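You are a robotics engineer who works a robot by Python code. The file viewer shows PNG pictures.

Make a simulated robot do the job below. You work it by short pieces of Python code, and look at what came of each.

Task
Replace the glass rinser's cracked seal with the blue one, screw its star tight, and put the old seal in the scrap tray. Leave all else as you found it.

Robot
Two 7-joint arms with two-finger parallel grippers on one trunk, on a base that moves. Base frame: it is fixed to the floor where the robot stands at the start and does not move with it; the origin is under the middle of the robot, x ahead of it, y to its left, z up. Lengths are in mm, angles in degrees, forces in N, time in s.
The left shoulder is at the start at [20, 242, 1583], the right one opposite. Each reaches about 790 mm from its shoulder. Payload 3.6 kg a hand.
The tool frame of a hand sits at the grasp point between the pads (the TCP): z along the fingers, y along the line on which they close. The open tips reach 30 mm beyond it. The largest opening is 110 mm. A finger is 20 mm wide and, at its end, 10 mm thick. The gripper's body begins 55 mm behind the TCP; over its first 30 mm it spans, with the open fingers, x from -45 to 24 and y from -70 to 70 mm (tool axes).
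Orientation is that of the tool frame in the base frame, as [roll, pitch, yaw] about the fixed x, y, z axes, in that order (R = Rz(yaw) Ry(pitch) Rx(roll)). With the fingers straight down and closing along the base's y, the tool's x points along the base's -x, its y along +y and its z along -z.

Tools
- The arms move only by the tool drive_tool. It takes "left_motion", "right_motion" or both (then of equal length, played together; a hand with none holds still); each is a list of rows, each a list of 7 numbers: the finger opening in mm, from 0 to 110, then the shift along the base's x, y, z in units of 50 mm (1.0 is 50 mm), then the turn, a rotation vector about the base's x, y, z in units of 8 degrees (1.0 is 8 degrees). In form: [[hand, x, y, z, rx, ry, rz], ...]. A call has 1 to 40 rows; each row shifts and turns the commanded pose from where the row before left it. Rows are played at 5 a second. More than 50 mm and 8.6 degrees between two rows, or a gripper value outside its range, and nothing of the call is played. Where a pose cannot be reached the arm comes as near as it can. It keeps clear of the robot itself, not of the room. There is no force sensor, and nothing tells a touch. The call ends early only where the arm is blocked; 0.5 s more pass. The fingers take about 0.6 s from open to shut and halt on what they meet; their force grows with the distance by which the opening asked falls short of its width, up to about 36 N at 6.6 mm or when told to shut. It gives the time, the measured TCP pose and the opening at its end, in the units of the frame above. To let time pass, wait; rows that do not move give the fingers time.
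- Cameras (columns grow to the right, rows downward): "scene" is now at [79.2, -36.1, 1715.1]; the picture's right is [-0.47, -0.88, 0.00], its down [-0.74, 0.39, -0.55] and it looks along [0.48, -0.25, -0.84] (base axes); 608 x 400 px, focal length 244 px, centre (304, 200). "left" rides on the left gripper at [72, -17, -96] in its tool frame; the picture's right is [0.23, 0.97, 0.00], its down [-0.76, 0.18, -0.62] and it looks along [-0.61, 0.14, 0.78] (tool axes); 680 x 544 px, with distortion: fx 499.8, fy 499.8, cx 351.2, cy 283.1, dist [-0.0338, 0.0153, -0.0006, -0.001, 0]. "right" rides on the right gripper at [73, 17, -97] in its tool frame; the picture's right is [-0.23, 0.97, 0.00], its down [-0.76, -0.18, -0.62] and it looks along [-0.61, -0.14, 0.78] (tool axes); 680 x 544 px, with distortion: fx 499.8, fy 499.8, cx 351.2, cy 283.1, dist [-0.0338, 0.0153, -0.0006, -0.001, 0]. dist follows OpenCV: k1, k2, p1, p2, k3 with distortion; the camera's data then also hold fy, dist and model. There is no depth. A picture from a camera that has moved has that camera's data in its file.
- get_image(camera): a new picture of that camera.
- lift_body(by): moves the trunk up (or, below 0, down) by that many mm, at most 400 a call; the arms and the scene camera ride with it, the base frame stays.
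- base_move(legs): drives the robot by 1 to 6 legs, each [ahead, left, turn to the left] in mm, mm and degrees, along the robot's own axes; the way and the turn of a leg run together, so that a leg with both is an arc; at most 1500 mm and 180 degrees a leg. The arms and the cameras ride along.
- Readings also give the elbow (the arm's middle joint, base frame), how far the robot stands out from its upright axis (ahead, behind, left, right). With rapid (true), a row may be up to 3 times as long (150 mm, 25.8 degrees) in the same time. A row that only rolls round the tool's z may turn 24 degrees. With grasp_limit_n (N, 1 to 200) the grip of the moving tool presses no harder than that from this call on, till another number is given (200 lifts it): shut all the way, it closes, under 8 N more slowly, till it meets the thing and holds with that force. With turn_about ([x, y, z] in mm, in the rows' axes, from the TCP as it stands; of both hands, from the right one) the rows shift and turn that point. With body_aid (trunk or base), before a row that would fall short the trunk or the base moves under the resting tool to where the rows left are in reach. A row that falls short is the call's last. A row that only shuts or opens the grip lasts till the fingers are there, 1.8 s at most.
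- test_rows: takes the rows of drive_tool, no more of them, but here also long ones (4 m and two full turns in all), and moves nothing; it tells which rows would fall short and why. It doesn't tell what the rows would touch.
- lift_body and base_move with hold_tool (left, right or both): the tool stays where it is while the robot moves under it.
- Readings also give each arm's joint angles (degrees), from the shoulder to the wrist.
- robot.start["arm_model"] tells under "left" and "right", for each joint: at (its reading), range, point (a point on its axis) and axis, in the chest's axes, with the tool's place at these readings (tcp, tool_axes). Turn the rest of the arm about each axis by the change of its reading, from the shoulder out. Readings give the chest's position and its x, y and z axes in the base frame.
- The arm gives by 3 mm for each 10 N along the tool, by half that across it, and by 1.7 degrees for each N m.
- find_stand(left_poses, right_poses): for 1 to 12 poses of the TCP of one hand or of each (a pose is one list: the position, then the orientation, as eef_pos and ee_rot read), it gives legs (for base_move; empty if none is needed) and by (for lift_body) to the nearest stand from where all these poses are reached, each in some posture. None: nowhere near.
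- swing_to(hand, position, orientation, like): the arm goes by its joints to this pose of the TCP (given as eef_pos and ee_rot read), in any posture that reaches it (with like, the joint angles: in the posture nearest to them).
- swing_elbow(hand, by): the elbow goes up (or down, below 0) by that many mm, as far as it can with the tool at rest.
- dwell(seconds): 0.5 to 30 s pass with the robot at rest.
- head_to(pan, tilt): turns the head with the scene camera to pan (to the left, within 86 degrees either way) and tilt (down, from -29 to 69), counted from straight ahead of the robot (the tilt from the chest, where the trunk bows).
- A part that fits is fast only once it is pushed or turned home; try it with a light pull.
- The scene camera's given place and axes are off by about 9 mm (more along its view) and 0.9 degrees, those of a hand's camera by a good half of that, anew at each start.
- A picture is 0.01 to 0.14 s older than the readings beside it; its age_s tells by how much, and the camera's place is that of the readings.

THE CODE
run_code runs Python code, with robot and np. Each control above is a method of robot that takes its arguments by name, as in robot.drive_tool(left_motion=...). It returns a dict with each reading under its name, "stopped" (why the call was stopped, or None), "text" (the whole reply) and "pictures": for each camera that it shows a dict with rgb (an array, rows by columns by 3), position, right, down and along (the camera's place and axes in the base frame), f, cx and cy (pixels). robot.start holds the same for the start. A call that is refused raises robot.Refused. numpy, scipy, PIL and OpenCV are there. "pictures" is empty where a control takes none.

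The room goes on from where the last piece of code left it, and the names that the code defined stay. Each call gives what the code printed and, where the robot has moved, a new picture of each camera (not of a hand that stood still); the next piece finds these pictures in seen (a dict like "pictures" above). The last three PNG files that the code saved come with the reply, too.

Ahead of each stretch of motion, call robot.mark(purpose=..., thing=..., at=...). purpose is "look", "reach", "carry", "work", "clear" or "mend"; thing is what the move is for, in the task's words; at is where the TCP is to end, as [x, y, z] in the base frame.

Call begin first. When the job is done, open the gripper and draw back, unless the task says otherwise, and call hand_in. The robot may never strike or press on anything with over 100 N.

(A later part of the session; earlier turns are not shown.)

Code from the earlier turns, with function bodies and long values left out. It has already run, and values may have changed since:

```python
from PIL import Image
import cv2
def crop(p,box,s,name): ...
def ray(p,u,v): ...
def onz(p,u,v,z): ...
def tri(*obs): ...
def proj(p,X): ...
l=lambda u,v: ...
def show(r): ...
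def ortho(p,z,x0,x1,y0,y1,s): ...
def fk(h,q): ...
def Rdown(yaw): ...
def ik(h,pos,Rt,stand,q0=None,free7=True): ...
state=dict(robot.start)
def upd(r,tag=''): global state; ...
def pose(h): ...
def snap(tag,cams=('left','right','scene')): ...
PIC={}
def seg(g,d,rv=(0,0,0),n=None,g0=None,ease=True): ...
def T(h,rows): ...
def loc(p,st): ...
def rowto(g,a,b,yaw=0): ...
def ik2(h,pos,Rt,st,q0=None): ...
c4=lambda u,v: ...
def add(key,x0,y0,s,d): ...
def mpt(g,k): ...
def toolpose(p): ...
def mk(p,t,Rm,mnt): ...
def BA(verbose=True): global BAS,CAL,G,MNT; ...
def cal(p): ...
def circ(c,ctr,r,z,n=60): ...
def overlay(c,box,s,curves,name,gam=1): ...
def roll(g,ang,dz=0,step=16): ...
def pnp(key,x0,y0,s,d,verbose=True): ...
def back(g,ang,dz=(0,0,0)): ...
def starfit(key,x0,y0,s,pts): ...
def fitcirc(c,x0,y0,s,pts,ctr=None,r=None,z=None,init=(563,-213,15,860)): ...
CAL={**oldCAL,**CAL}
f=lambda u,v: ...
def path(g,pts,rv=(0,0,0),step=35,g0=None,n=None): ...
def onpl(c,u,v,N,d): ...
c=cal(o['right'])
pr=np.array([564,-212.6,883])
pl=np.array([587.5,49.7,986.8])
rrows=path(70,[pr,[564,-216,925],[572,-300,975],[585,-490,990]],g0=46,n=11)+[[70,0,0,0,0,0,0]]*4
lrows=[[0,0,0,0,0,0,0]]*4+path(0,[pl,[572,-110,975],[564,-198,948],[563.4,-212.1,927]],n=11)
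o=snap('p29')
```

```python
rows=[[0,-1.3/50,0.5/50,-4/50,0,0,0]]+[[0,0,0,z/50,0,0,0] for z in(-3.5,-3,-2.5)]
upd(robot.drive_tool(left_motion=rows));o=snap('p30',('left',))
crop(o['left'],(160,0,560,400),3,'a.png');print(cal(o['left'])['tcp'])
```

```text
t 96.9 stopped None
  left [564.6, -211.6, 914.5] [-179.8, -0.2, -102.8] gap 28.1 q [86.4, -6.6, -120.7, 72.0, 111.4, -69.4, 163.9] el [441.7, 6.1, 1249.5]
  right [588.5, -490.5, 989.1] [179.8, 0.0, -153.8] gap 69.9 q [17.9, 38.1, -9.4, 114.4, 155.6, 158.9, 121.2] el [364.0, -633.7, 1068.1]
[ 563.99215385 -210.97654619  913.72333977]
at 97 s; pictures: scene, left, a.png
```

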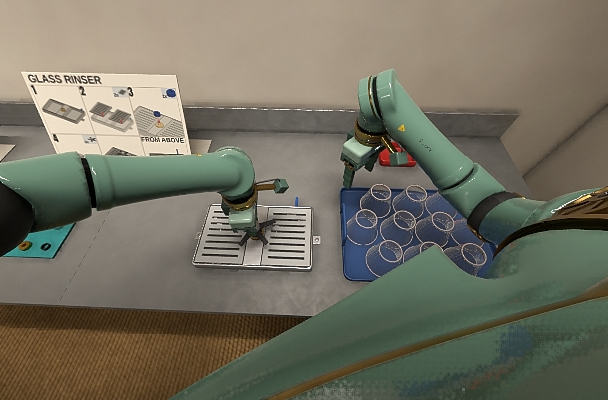

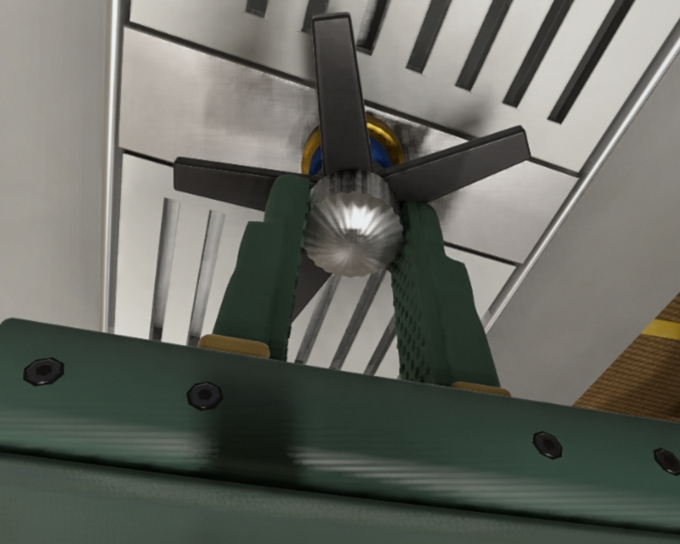

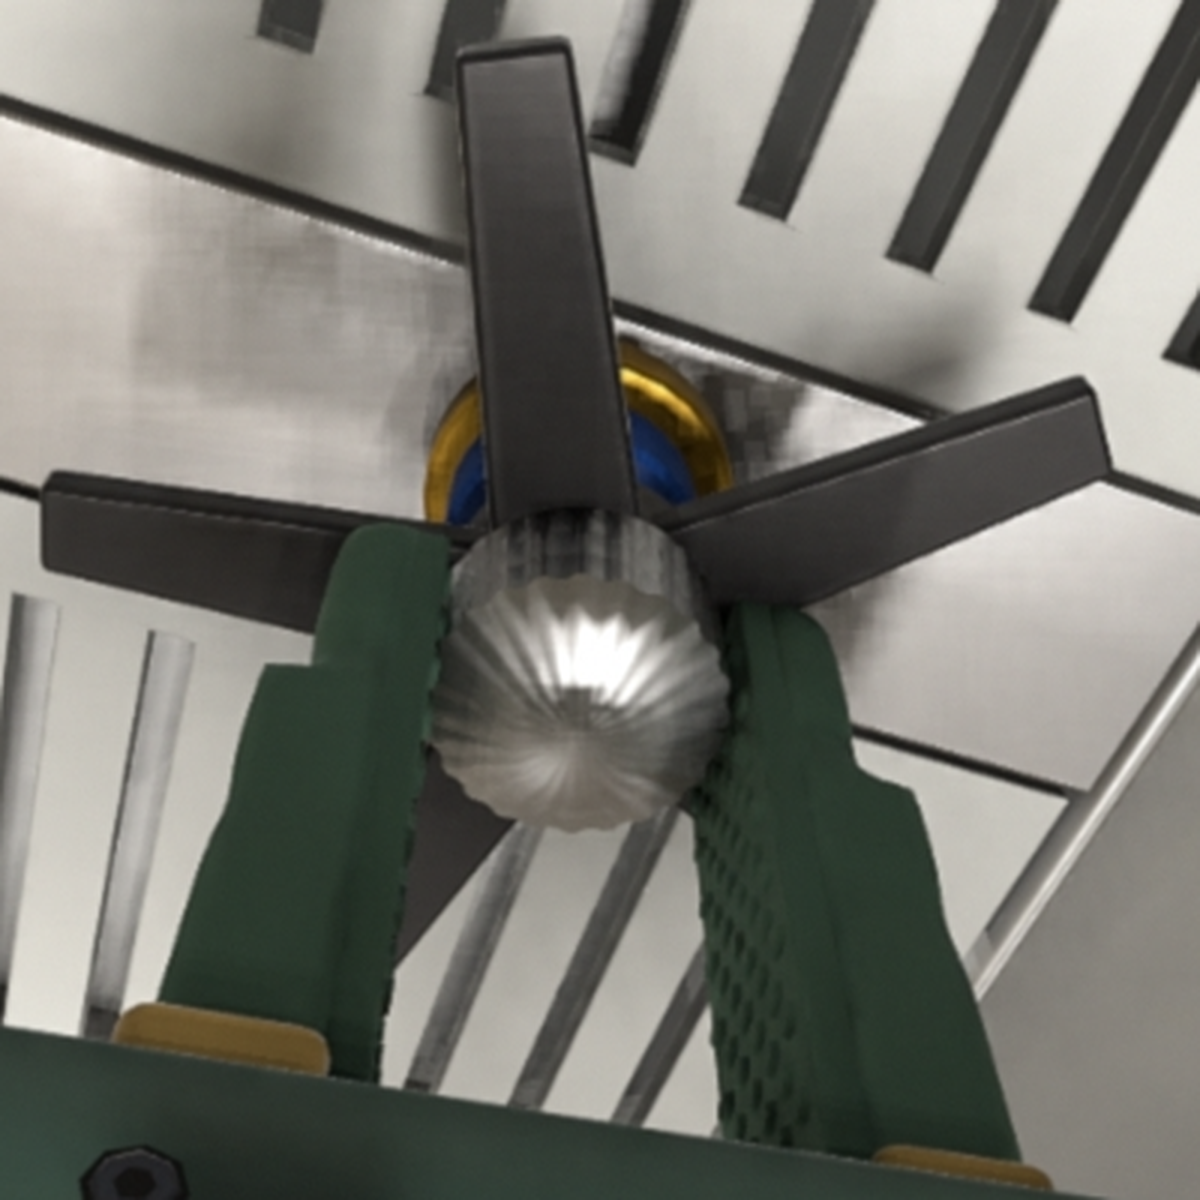

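```python
pnp('p30_l',160,0,3,dict(Ri7=(286,45),Ri4=(761,213),Ri3=(908,266),Ri2=(1049,316),Li8=(37,598),Li7=(172,636)))
s=starfit('p30_l',160,0,3,{0:(514,58),1:(43,531),4:(1101,433)})
rows=roll(0,-320,-2.0);T('left',rows)
if abs(s[0]-563.05)<1 and abs(s[1]+212.95)<1 and s[2]<883:
    robot.mark(purpose='work',thing='star of the glass rinser',at=[563,-213,907])
    upd(robot.drive_tool(left_motion=rows));o=snap('p31',('left',))
    crop(o['left'],(160,0,560,400),3,'a.png');print(cal(o['left'])['tcp'])
```

```text
p30_l tcp [ 563.4  -212.12  914.07] corr [-0.59 -1.14  0.35  0.01 -0.03 -0.01] rms 0.47
p30_l star [ 563.19 -213.09  882.  ] ang 276.0 mod72 60.0 in tool [ 0.86  0.08 32.07] rms 0.43
left every row is in reach
 t 101.9 stopped None
  left [563.1, -212.3, 911.9] [-179.9, 0.1, -62.7] gap 28.2 q [71.1, -1.4, -97.8, 71.9, 97.5, -91.8, -150.5] el [417.4, 27.9, 1179.5]
  right [588.5, -490.9, 989.1] [179.8, 0.0, -153.8] gap 69.9 q [18.1, 38.4, -9.4, 114.6, 155.7, 159.1, 121.2] el [364.7, -636.9, 1069.4]
[ 562.46630176 -212.15507055  911.47412105]
at 102 s; pictures: scene, left, a.png
```

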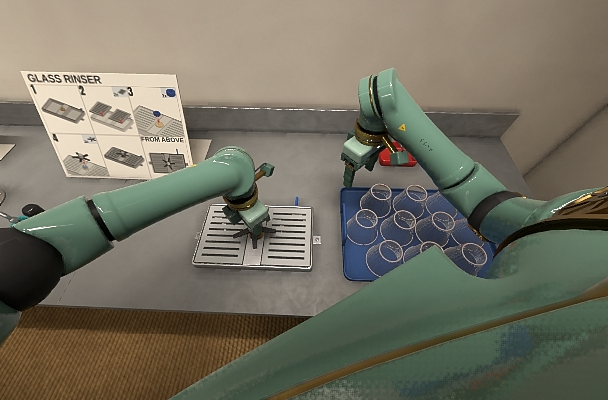

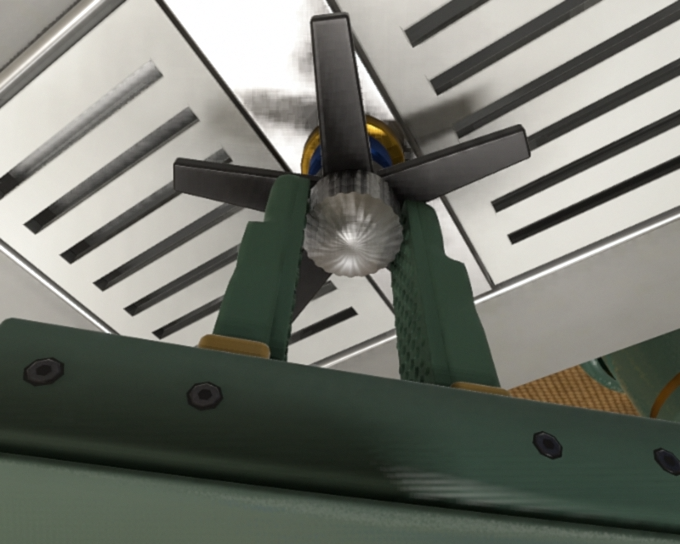

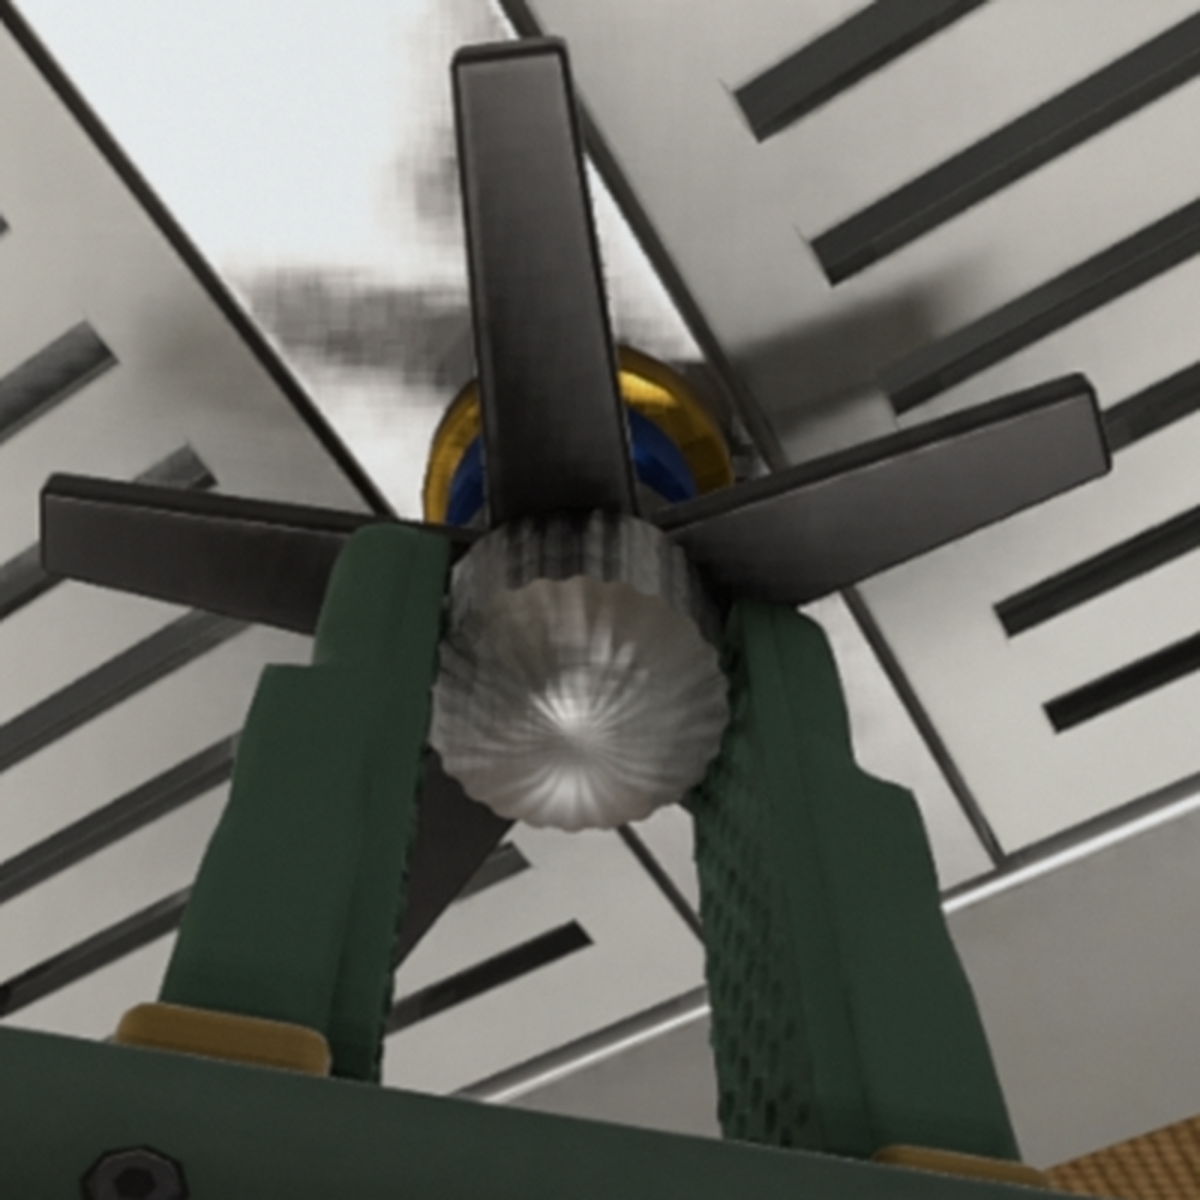

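```python
pnp('p31_l',160,0,3,dict(Ri6=(746,117),Ri5=(821,263),Ri2=(1001,620),Ri1=(1050,718),Li7=(103,340),Li6=(203,462),Li1=(585,931)))
s=starfit('p31_l',160,0,3,{0:(508,58),1:(43,533),4:(1100,430)})
```

```text
p31_l tcp [ 562.98 -212.09  912.7 ] corr [ 0.51  0.07  1.22 -0.01 -0.01 -0.06] rms 0.37
p31_l star [ 563.4  -212.81  880.5 ] ang 316.4 mod72 28.4 in tool [ 0.9 -0.  32.2] rms 0.25
at 102 s; pictures: none, as the robot has not moved
```

```python
def regrip(ang,unload):
    s=np.sign(ang);A=abs(ang);n=int(np.ceil((A-16)/23.5))
    return [[0,0,0,unload/50,0,0,0],[42,0,0,0,0,0,0],[42,0,0,1.5/50,0,0,s]]+[[42,0,0,0,0,0,s*(A-16)/n/8]]*n+[[42,0,0,-1.5/50,0,0,s],[0,0,0,0,0,0,0]]
upd(robot.drive_tool(left_motion=regrip(318,2.3)));snap('p32',('left',))
upd(robot.drive_tool(left_motion=roll(0,-320,-1.6)));snap('p33',('left',))
if state['stopped'] is None:
    upd(robot.drive_tool(left_motion=regrip(320,0)[1:]));snap('p34',('left',))
    upd(robot.drive_tool(left_motion=roll(0,-320,-1.6)));snap('p35',('left',))
im=Image.new('RGB',(1500,500))
for i,k in enumerate(['p32_l','p33_l','p34_l']): im.paste(Image.fromarray(PIC[k]['rgb']).crop((160,0,560,400)).resize((500,500),Image.LANCZOS),(500*i,0))
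im.save('a.png');crop(PIC['p35_l'],(160,0,560,400),3,'b.png')
```

```text
t 106.6 stopped None
  left [563.9, -213.3, 914.6] [179.9, 0.1, -104.7] gap 29.0 q [86.4, -6.7, -120.2, 71.9, 111.5, -70.6, 162.7] el [441.4, 4.1, 1249.4]
  right [589.3, -491.7, 990.0] [179.8, 0.0, -153.8] gap 69.9 q [17.9, 38.2, -9.3, 114.5, 155.7, 158.9, 121.2] el [362.1, -641.2, 1071.2]
 t 111.6 stopped None
  left [562.9, -212.0, 913.1] [179.8, 0.2, -64.3] gap 29.0 q [70.3, -1.4, -96.7, 71.6, 97.0, -92.6, -152.4] el [418.2, 25.3, 1175.5]
  right [589.2, -491.5, 990.1] [179.8, 0.0, -153.8] gap 69.9 q [17.9, 38.1, -9.3, 114.4, 155.6, 158.8, 121.2] el [361.1, -634.0, 1071.8]
 t 116.1 stopped None
  left [563.2, -212.5, 911.9] [-179.8, 0.0, -104.8] gap 28.7 q [86.0, -6.6, -120.3, 72.0, 110.5, -70.1, 162.8] el [442.2, 9.5, 1245.9]
  right [589.3, -491.6, 990.0] [179.8, 0.0, -153.8] gap 69.9 q [18.0, 38.3, -9.3, 114.5, 155.7, 159.0, 121.2] el [361.7, -635.8, 1068.4]
 t 121.0 stopped None
  left [563.7, -212.2, 910.7] [-179.8, 0.0, -64.3] gap 28.7 q [70.9, -1.6, -98.0, 71.6, 97.2, -91.3, -152.4] el [420.0, 27.9, 1176.8]
  right [589.2, -491.5, 990.0] [179.8, 0.0, -153.8] gap 69.9 q [18.0, 38.3, -9.3, 114.5, 155.7, 159.0, 121.2] el [361.7, -635.8, 1068.4]
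at 121 s; pictures: scene, a.png, b.png
```

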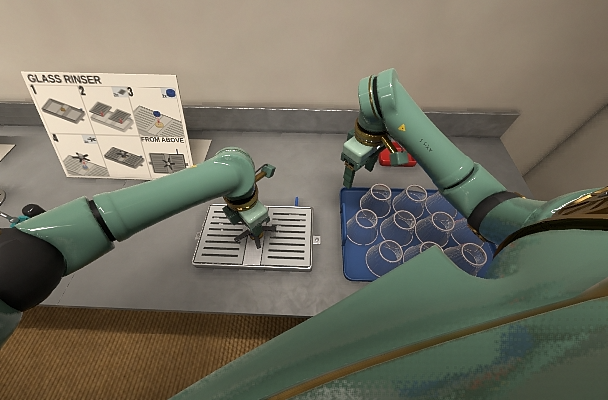

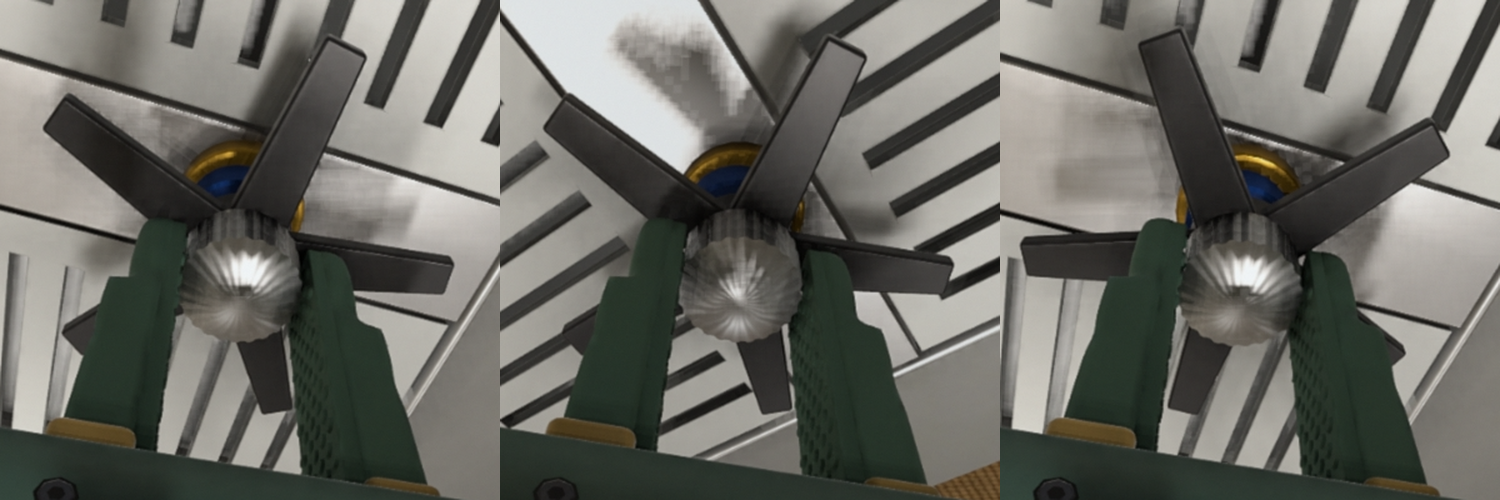

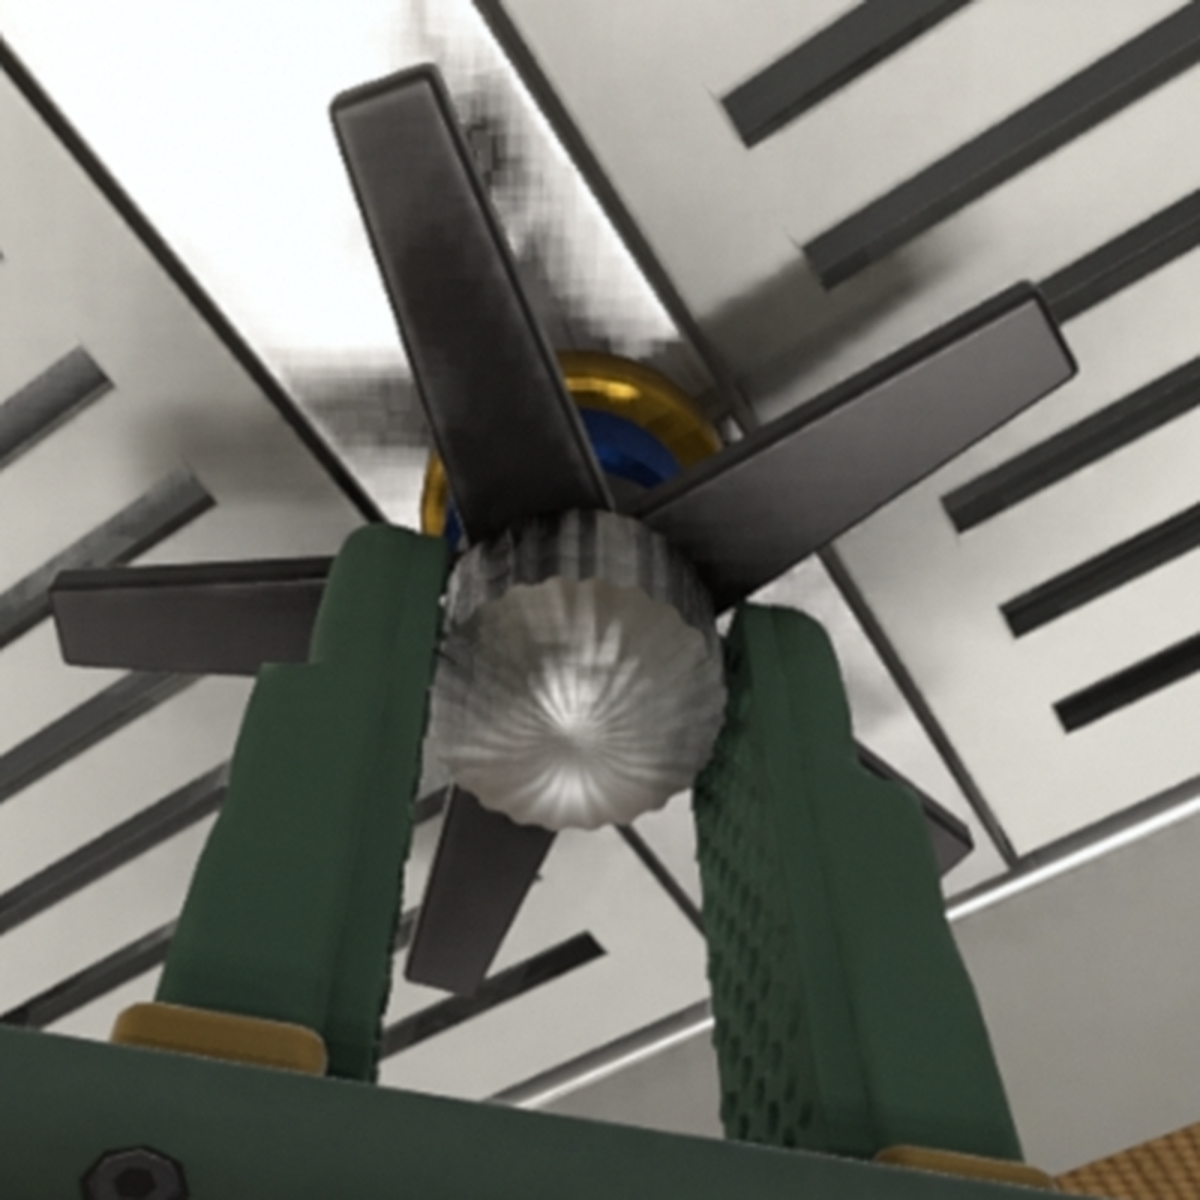

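```python
pnp('p35_l',160,0,3,dict(Ri6=(734,124),Ri5=(815,269),Ri3=(950,514),Ri2=(1008,621),Ri1=(1060,718),Li7=(97,365),Li6=(200,485),Li1=(597,942)))
s=starfit('p35_l',160,0,3,{0:(381,94),1:(58,627),2:(439,986),4:(1053,335)})
hz=CAL['p35_l']['tcp'][2]-s[2]
rows=regrip(320,0)[1:];rows[-2][3]-=(hz-32.5)/50
upd(robot.drive_tool(left_motion=rows));snap('p36',('left',))
upd(robot.drive_tool(left_motion=roll(0,-320,-1.6)));snap('p37',('left',))
crop(PIC['p36_l'],(160,0,560,400),3,'a.png');crop(PIC['p37_l'],(160,0,560,400),3,'b.png')
```

```text
p35_l tcp [ 563.31 -212.75  910.94] corr [ 0.86 -0.41  0.71 -0.01  0.05 -0.06] rms 0.55
p35_l star [ 563.38 -212.59  876.99] ang 326.1 mod72 38.1 in tool [-0.07 -0.08 33.94] rms 0.23
 t 125.5 stopped None
  left [563.4, -211.5, 910.8] [179.9, 0.1, -104.7] gap 28.3 q [85.4, -6.8, -120.1, 71.0, 110.9, -70.5, 162.0] el [438.5, 6.6, 1244.2]
  right [588.9, -491.6, 990.2] [179.8, 0.0, -153.8] gap 69.9 q [17.9, 38.2, -9.3, 114.5, 155.6, 158.9, 121.2] el [363.6, -638.5, 1071.5]
 t 130.4 stopped None
  left [563.7, -212.2, 908.0] [180.0, 0.1, -64.6] gap 28.3 q [70.4, -1.7, -97.6, 71.1, 96.9, -91.5, -153.0] el [421.2, 26.0, 1178.0]
  right [589.1, -491.3, 990.1] [179.8, 0.0, -153.8] gap 69.9 q [18.0, 38.3, -9.4, 114.6, 155.7, 159.1, 121.2] el [361.2, -635.7, 1068.0]
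at 130 s; pictures: scene, a.png, b.png
```

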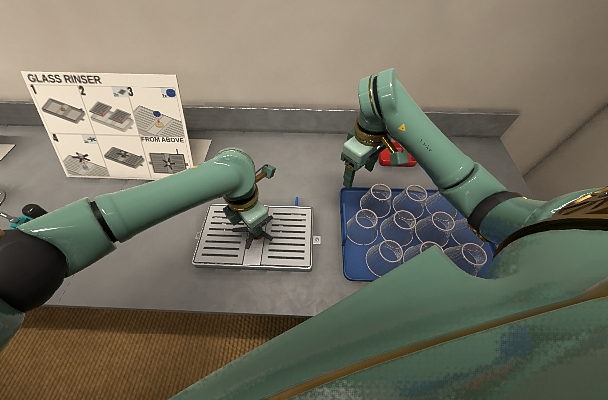

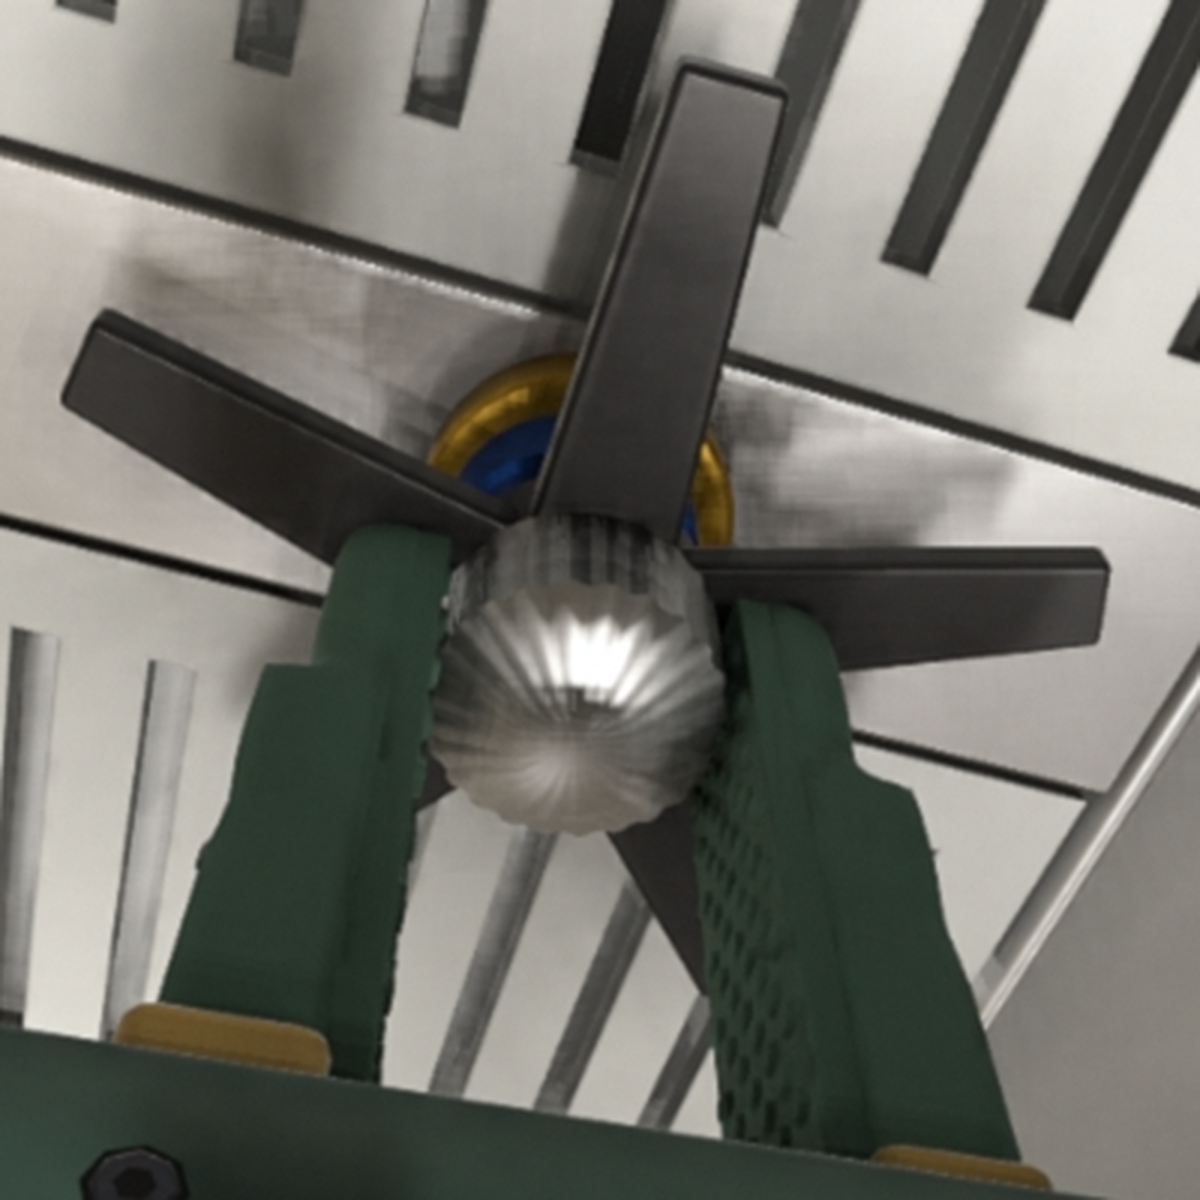

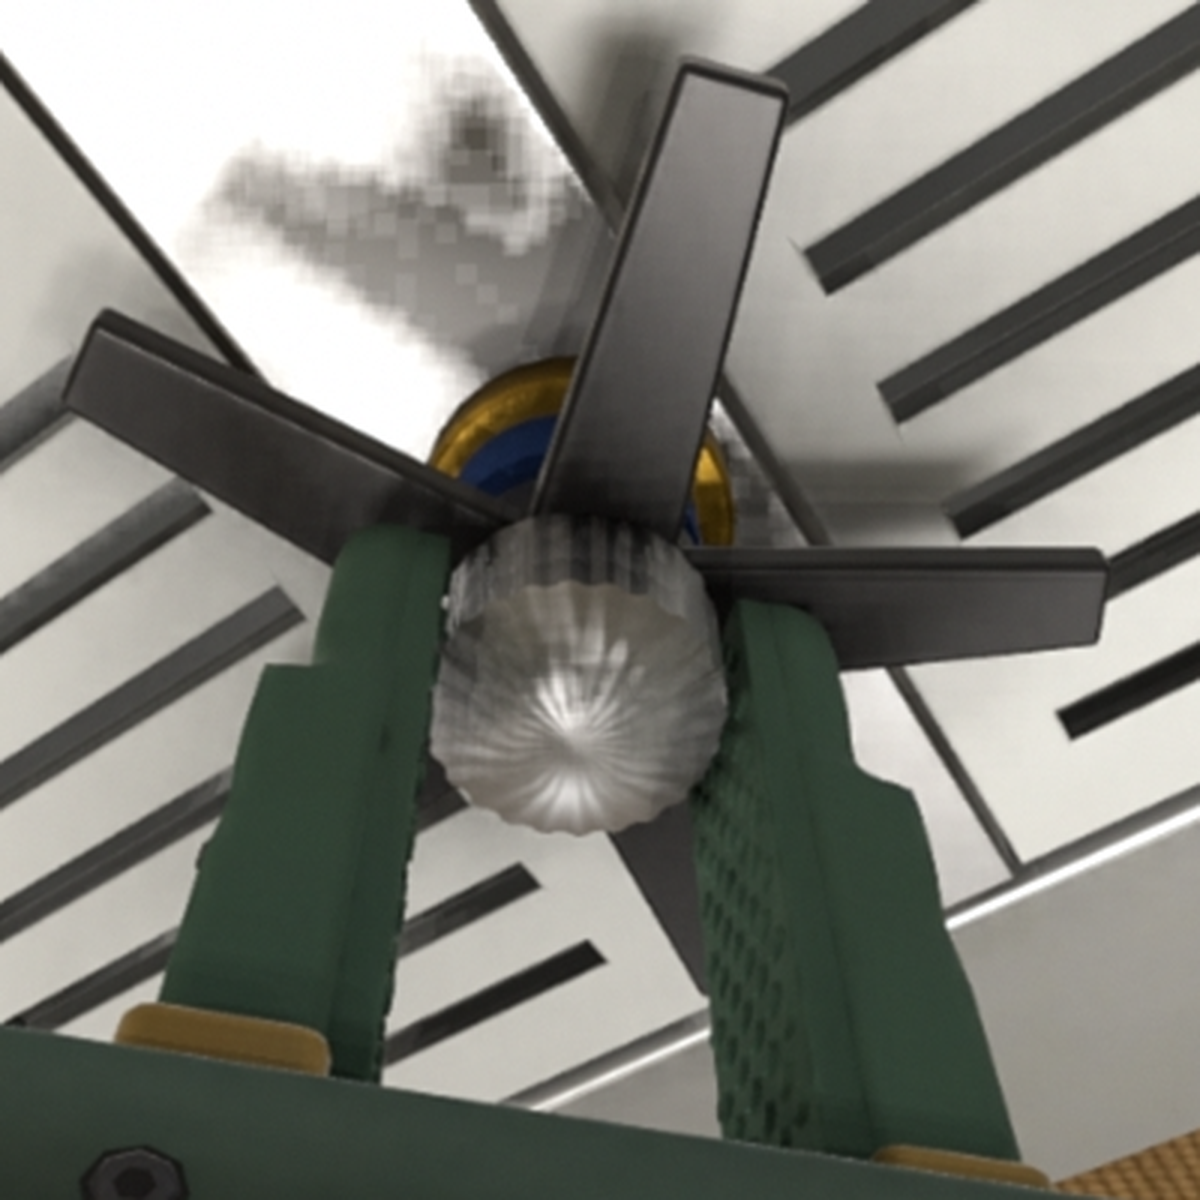

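```python
pnp('p37_l',160,0,3,dict(Ri5=(816,275),Ri4=(887,403),Ri1=(1065,726),Li5=(292,603),Li2=(532,875),Li1=(599,950)))
s=starfit('p37_l',160,0,3,{0:(732,84),1:(82,363),4:(1103,606)})
def inhand(p,zt=33):
    c=mk(p,np.zeros(3),np.eye(3),MNT['left']);g=cv2.GaussianBlur(p['rgb'].astype('f4'),(0,0),1);lum=g.mean(2)
    green=(g[...,1]-(g[...,0]+g[...,2])/2)>6
    sc=[];As=np.arange(0,72,.25)
    for a in As:
        v=[]
        for k in range(5):
            t=np.radians(a+72*k);e=np.array([np.cos(t),np.sin(t),0]);n=np.array([-e[1],e[0],0])
            for r in range(26,54,3):
                w=7.5-2.5*(r-15)/40
                for sg in(-1,1):
                    i=proj(c,e*r+n*sg*(w-1.2)+[0,0,zt]).round().astype(int);o=proj(c,e*r+n*sg*(w+2.5)+[0,0,zt]).round().astype(int)
                    if min(i[1],o[1])>=0 and not(green[i[1],i[0]] or green[o[1],o[0]]): v.append(np.clip(lum[o[1],o[0]]-lum[i[1],i[0]],-50,50))
        sc.append(np.mean(v))
    sc=np.array(sc);w=np.clip(sc-.9*sc.max(),0,None);return round(float(np.degrees(np.angle((w*np.exp(5j*np.radians(As))).sum()))/5%72),1)
print([inhand(PIC[k]) for k in('p34_l','p35_l','p36_l','p37_l')])
upd(robot.drive_tool(left_motion=regrip(320,0)[1:]));snap('p38',('left',));a0=inhand(PIC['p38_l']);tot=0;print(a0)
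for i,(ang,dz) in enumerate([(120,-.6),(48,-.25),(48,-.25),(48,-.25),(48,-.25)]):
    n=int(ang/8);r=upd(robot.drive_tool(left_motion=[[0,0,0,dz/n/50,0,0,-1]]*n));tot+=ang
    k='p39%d'%i;snap(k,('left',));a=inhand(PIC[k+'_l']);sl=(a-a0+36)%72-36;print('turned',tot,'slip',sl)
    if abs(sl)>3 or r['stopped']: break
crop(PIC['p38_l'],(160,0,560,400),3,'a.png');crop(PIC[k+'_l'],(160,0,560,400),3,'b.png')
```

```text
p37_l tcp [ 563.45 -212.83  908.78] corr [ 1.   -0.67  0.34  0.02  0.01 -0.01] rms 0.54
p37_l star [ 563.41 -212.88  875.77] ang 294.4 mod72 6.4 in tool [ 0.12  0.04 33.01] rms 0.51
[41.9, 41.5, 0.9, 0.2]
 t 134.7 stopped None
  left [563.8, -211.1, 906.9] [-180.0, 0.1, -104.9] gap 28.8 q [85.4, -6.6, -120.2, 71.3, 110.5, -70.2, 162.1] el [441.8, 4.0, 1241.5]
  right [589.1, -491.2, 990.1] [179.8, 0.0, -153.8] gap 69.9 q [18.0, 38.4, -9.4, 114.6, 155.7, 159.1, 121.2] el [361.2, -635.7, 1068.0]
32.9
 t 138.2 stopped None
  left [564.7, -213.5, 907.2] [-179.9, 0.5, 135.2] gap 28.8 q [77.4, -3.4, -108.3, 70.9, 102.6, -80.9, 44.8] el [429.4, 18.9, 1209.9]
  right [589.6, -491.9, 989.8] [179.8, 0.0, -153.8] gap 69.9 q [17.9, 38.2, -9.3, 114.5, 155.7, 158.9, 121.2] el [362.0, -636.0, 1068.5]
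turned 120 slip -0.10000000000000142
 t 139.9 stopped None
  left [563.5, -214.1, 907.5] [-179.9, 0.3, 88.0] gap 28.9 q [75.5, -2.7, -105.4, 70.9, 100.9, -83.7, -1.7] el [426.0, 23.7, 1198.3]
  right [589.4, -491.7, 989.9] [179.8, 0.0, -153.8] gap 69.9 q [17.9, 38.2, -9.3, 114.5, 155.6, 158.9, 121.2] el [362.0, -636.0, 1068.5]
turned 168 slip -3.3999999999999986
at 140 s; pictures: scene, left, a.png, b.png
```

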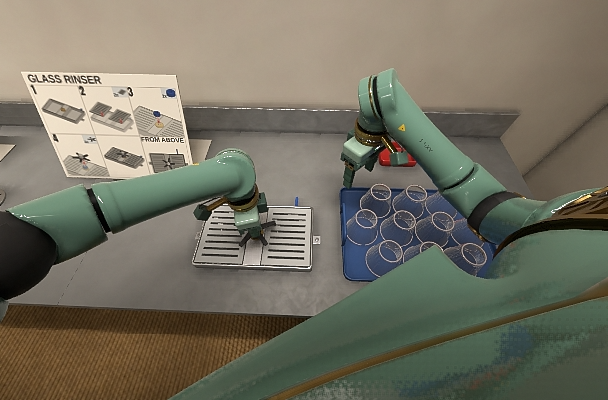

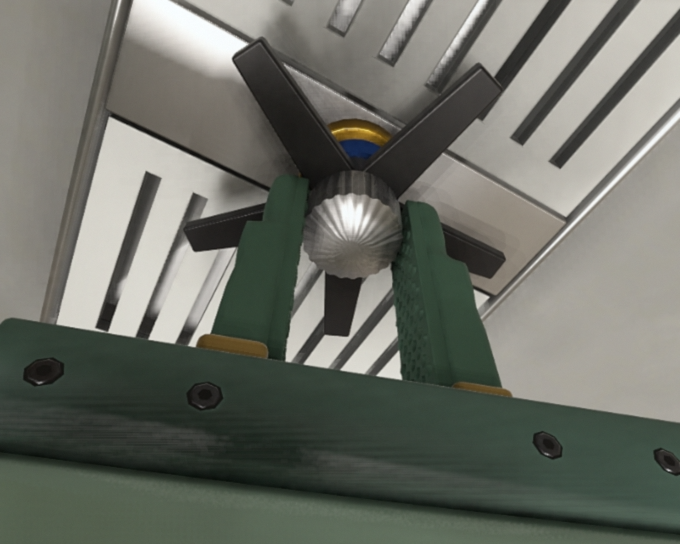

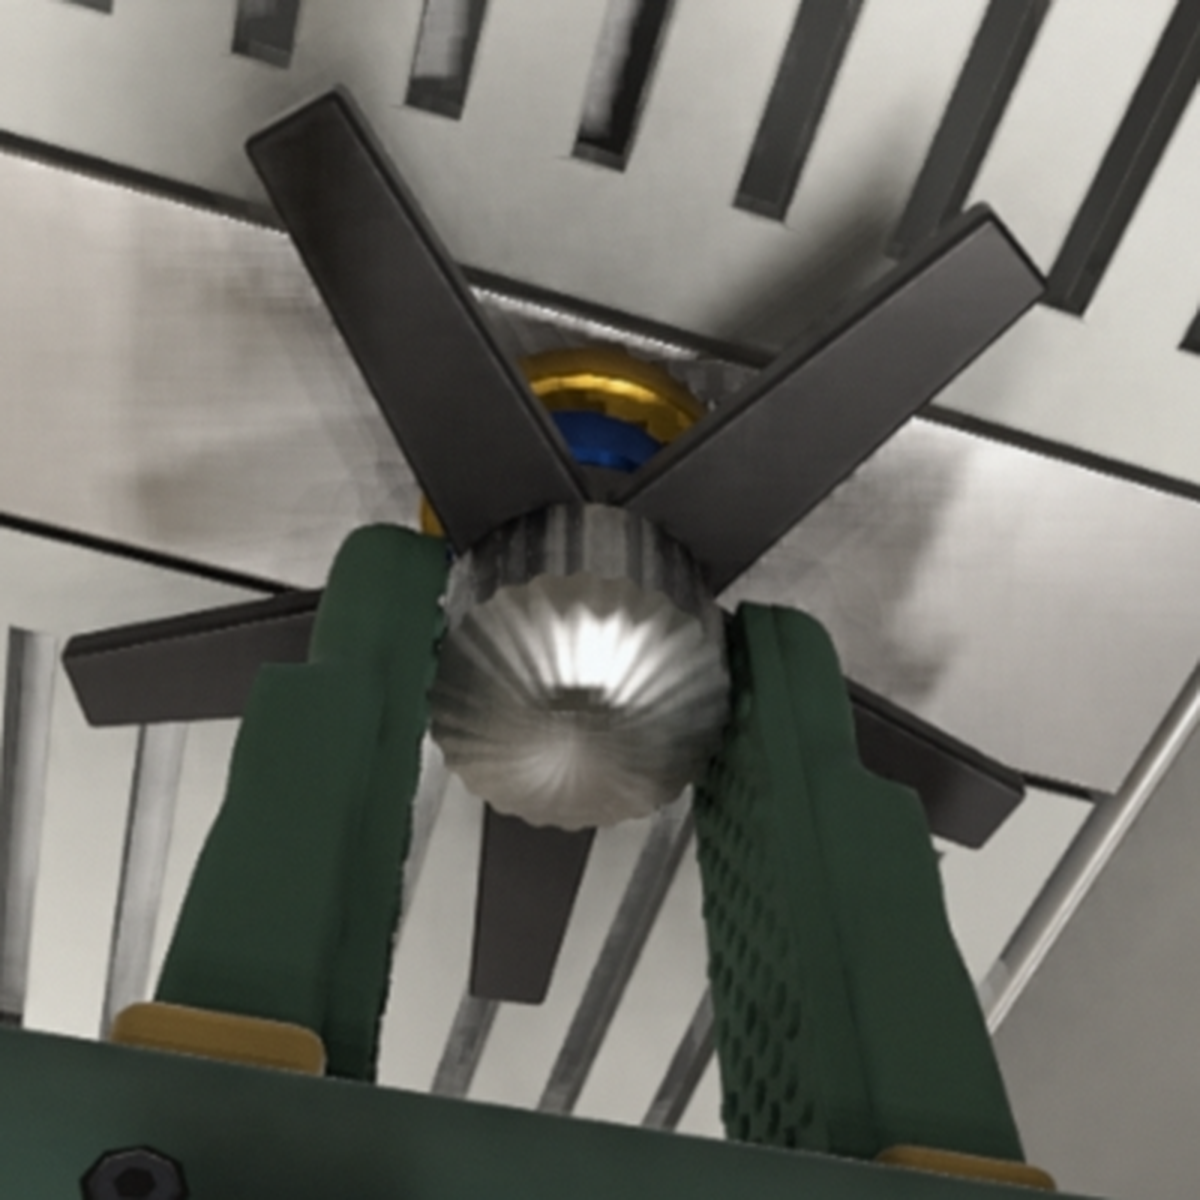

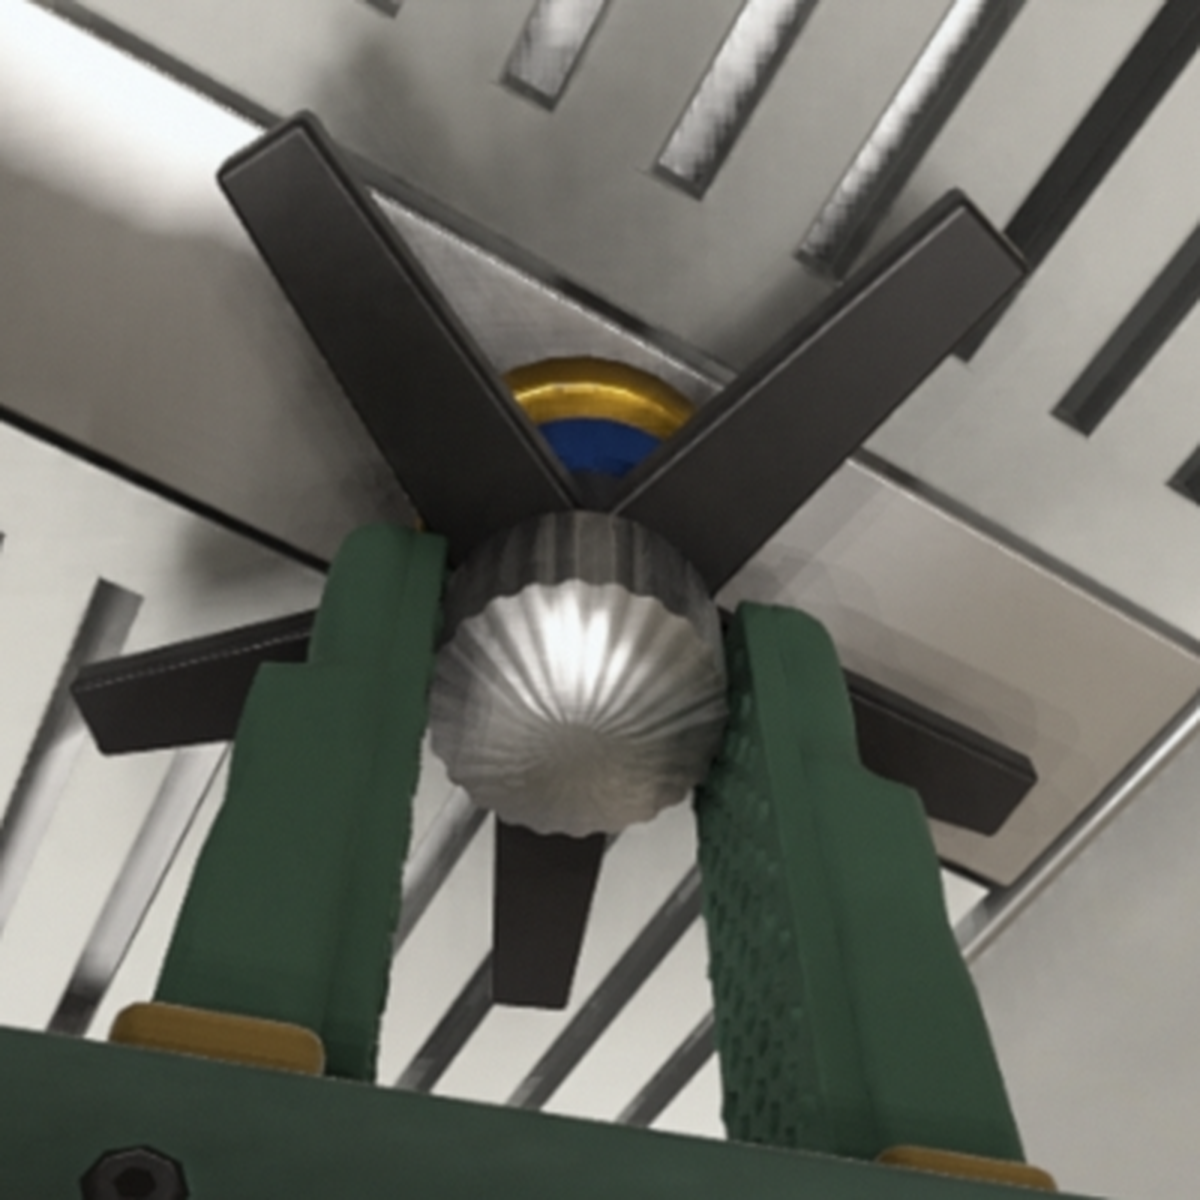

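```python
def absang(k):
    return round((state['left_ee_rot'][2]-inhand(PIC[k]))%72,1)
print('before',absang('p391_l'),state['left_ee_rot'])
r=upd(robot.drive_tool(left_motion=[[0,0,0,0,0,0,-.5]]*6));snap('p40',('left',))
print('after',absang('p40_l'),inhand(PIC['p40_l']))
crop(PIC['p40_l'],(160,0,560,400),3,'b.png')
```

```text
before 58.5 [-179.9, 0.3, 88.0]
 t 141.4 stopped None
  left [563.9, -211.7, 908.5] [179.9, 0.0, 64.5] gap 28.8 q [74.3, -2.4, -103.7, 70.9, 99.9, -85.5, -24.9] el [426.7, 25.9, 1194.5]
  right [589.1, -491.4, 990.1] [179.8, 0.0, -153.8] gap 69.9 q [17.9, 38.2, -9.3, 114.5, 155.6, 158.9, 121.2] el [363.3, -634.8, 1067.0]
after 58.9 5.6
at 141 s; pictures: scene, left, b.png
```

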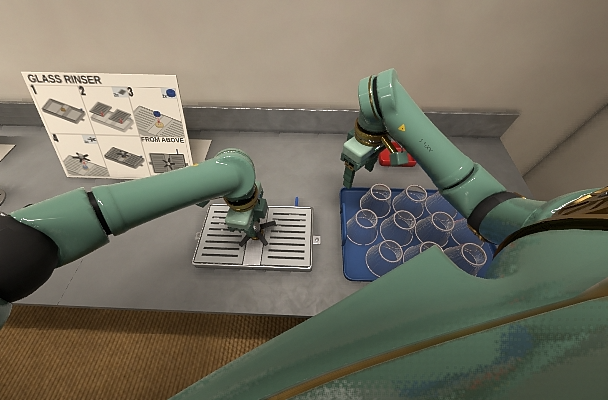

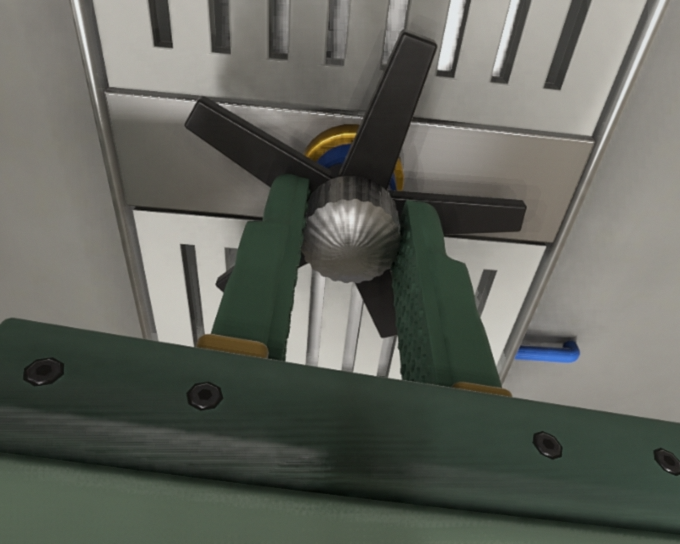

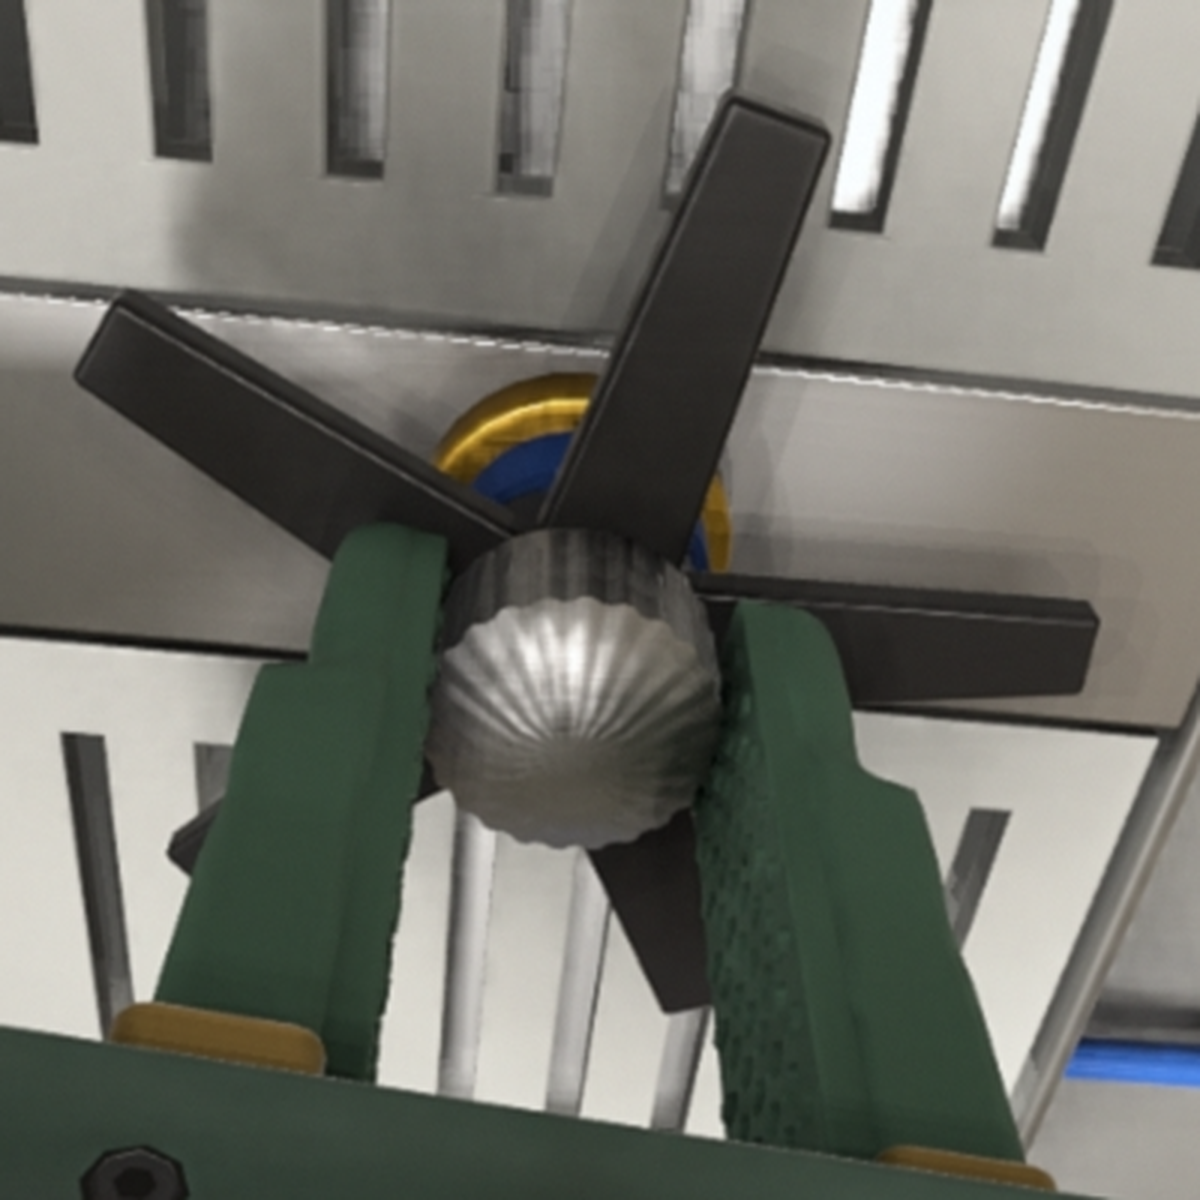

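```python
pnp('p40_l',160,0,3,dict(Li2=(184,159),Li3=(356,177),Li4=(524,195),Li6=(855,231),Li7=(1018,248),Ri1=(83,735),Ri8=(990,812)))
s=starfit('p40_l',160,0,3,{0:(779,121),1:(98,342),4:(1089,657)})
```

```text
p40_l tcp [ 563.96 -211.03  907.59] corr [ 0.09  1.63 -0.57  0.04 -0.02  0.1 ] rms 0.66
p40_l star [ 563.44 -212.3   875.18] ang 58.9 mod72 58.9 in tool [-1.40e+00  1.00e-02  3.24e+01] rms 0.24
at 141 s; pictures: none, as the robot has not moved
```

```python
robot.mark(purpose='clear',thing='star of the glass rinser',at=[530,-110,1010])
p=np.array([563.5,-212.5,907.5])
rows=[[50,0,0,0,0,0,0]]+path(80,[p,[562,-209,950],[548,-165,990],[530,-110,1010]],g0=50,step=28)
T('left',rows)
upd(robot.drive_tool(left_motion=rows));o=snap('p41')
crop(o['scene'],(180,125,520,295),4,'a.png')
im=Image.new('RGB',(1216,400));im.paste(Image.fromarray(PIC['p4_s']['rgb']),(0,0));im.paste(Image.fromarray(o['scene']['rgb']),(608,0));im.save('b.png')
```

```text
left every row is in reach
 t 143.9 stopped None
  left [529.6, -109.6, 1010.4] [179.9, 0.2, 63.1] gap 79.7 q [88.2, 20.1, -102.3, 101.9, 109.3, -91.9, -18.6] el [406.6, 145.5, 1269.8]
  right [588.3, -491.8, 989.9] [179.9, 0.0, -153.8] gap 69.9 q [17.9, 38.2, -9.3, 114.4, 155.6, 158.9, 121.2] el [365.4, -633.2, 1069.3]
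at 144 s; pictures: scene, left, a.png, b.png
```

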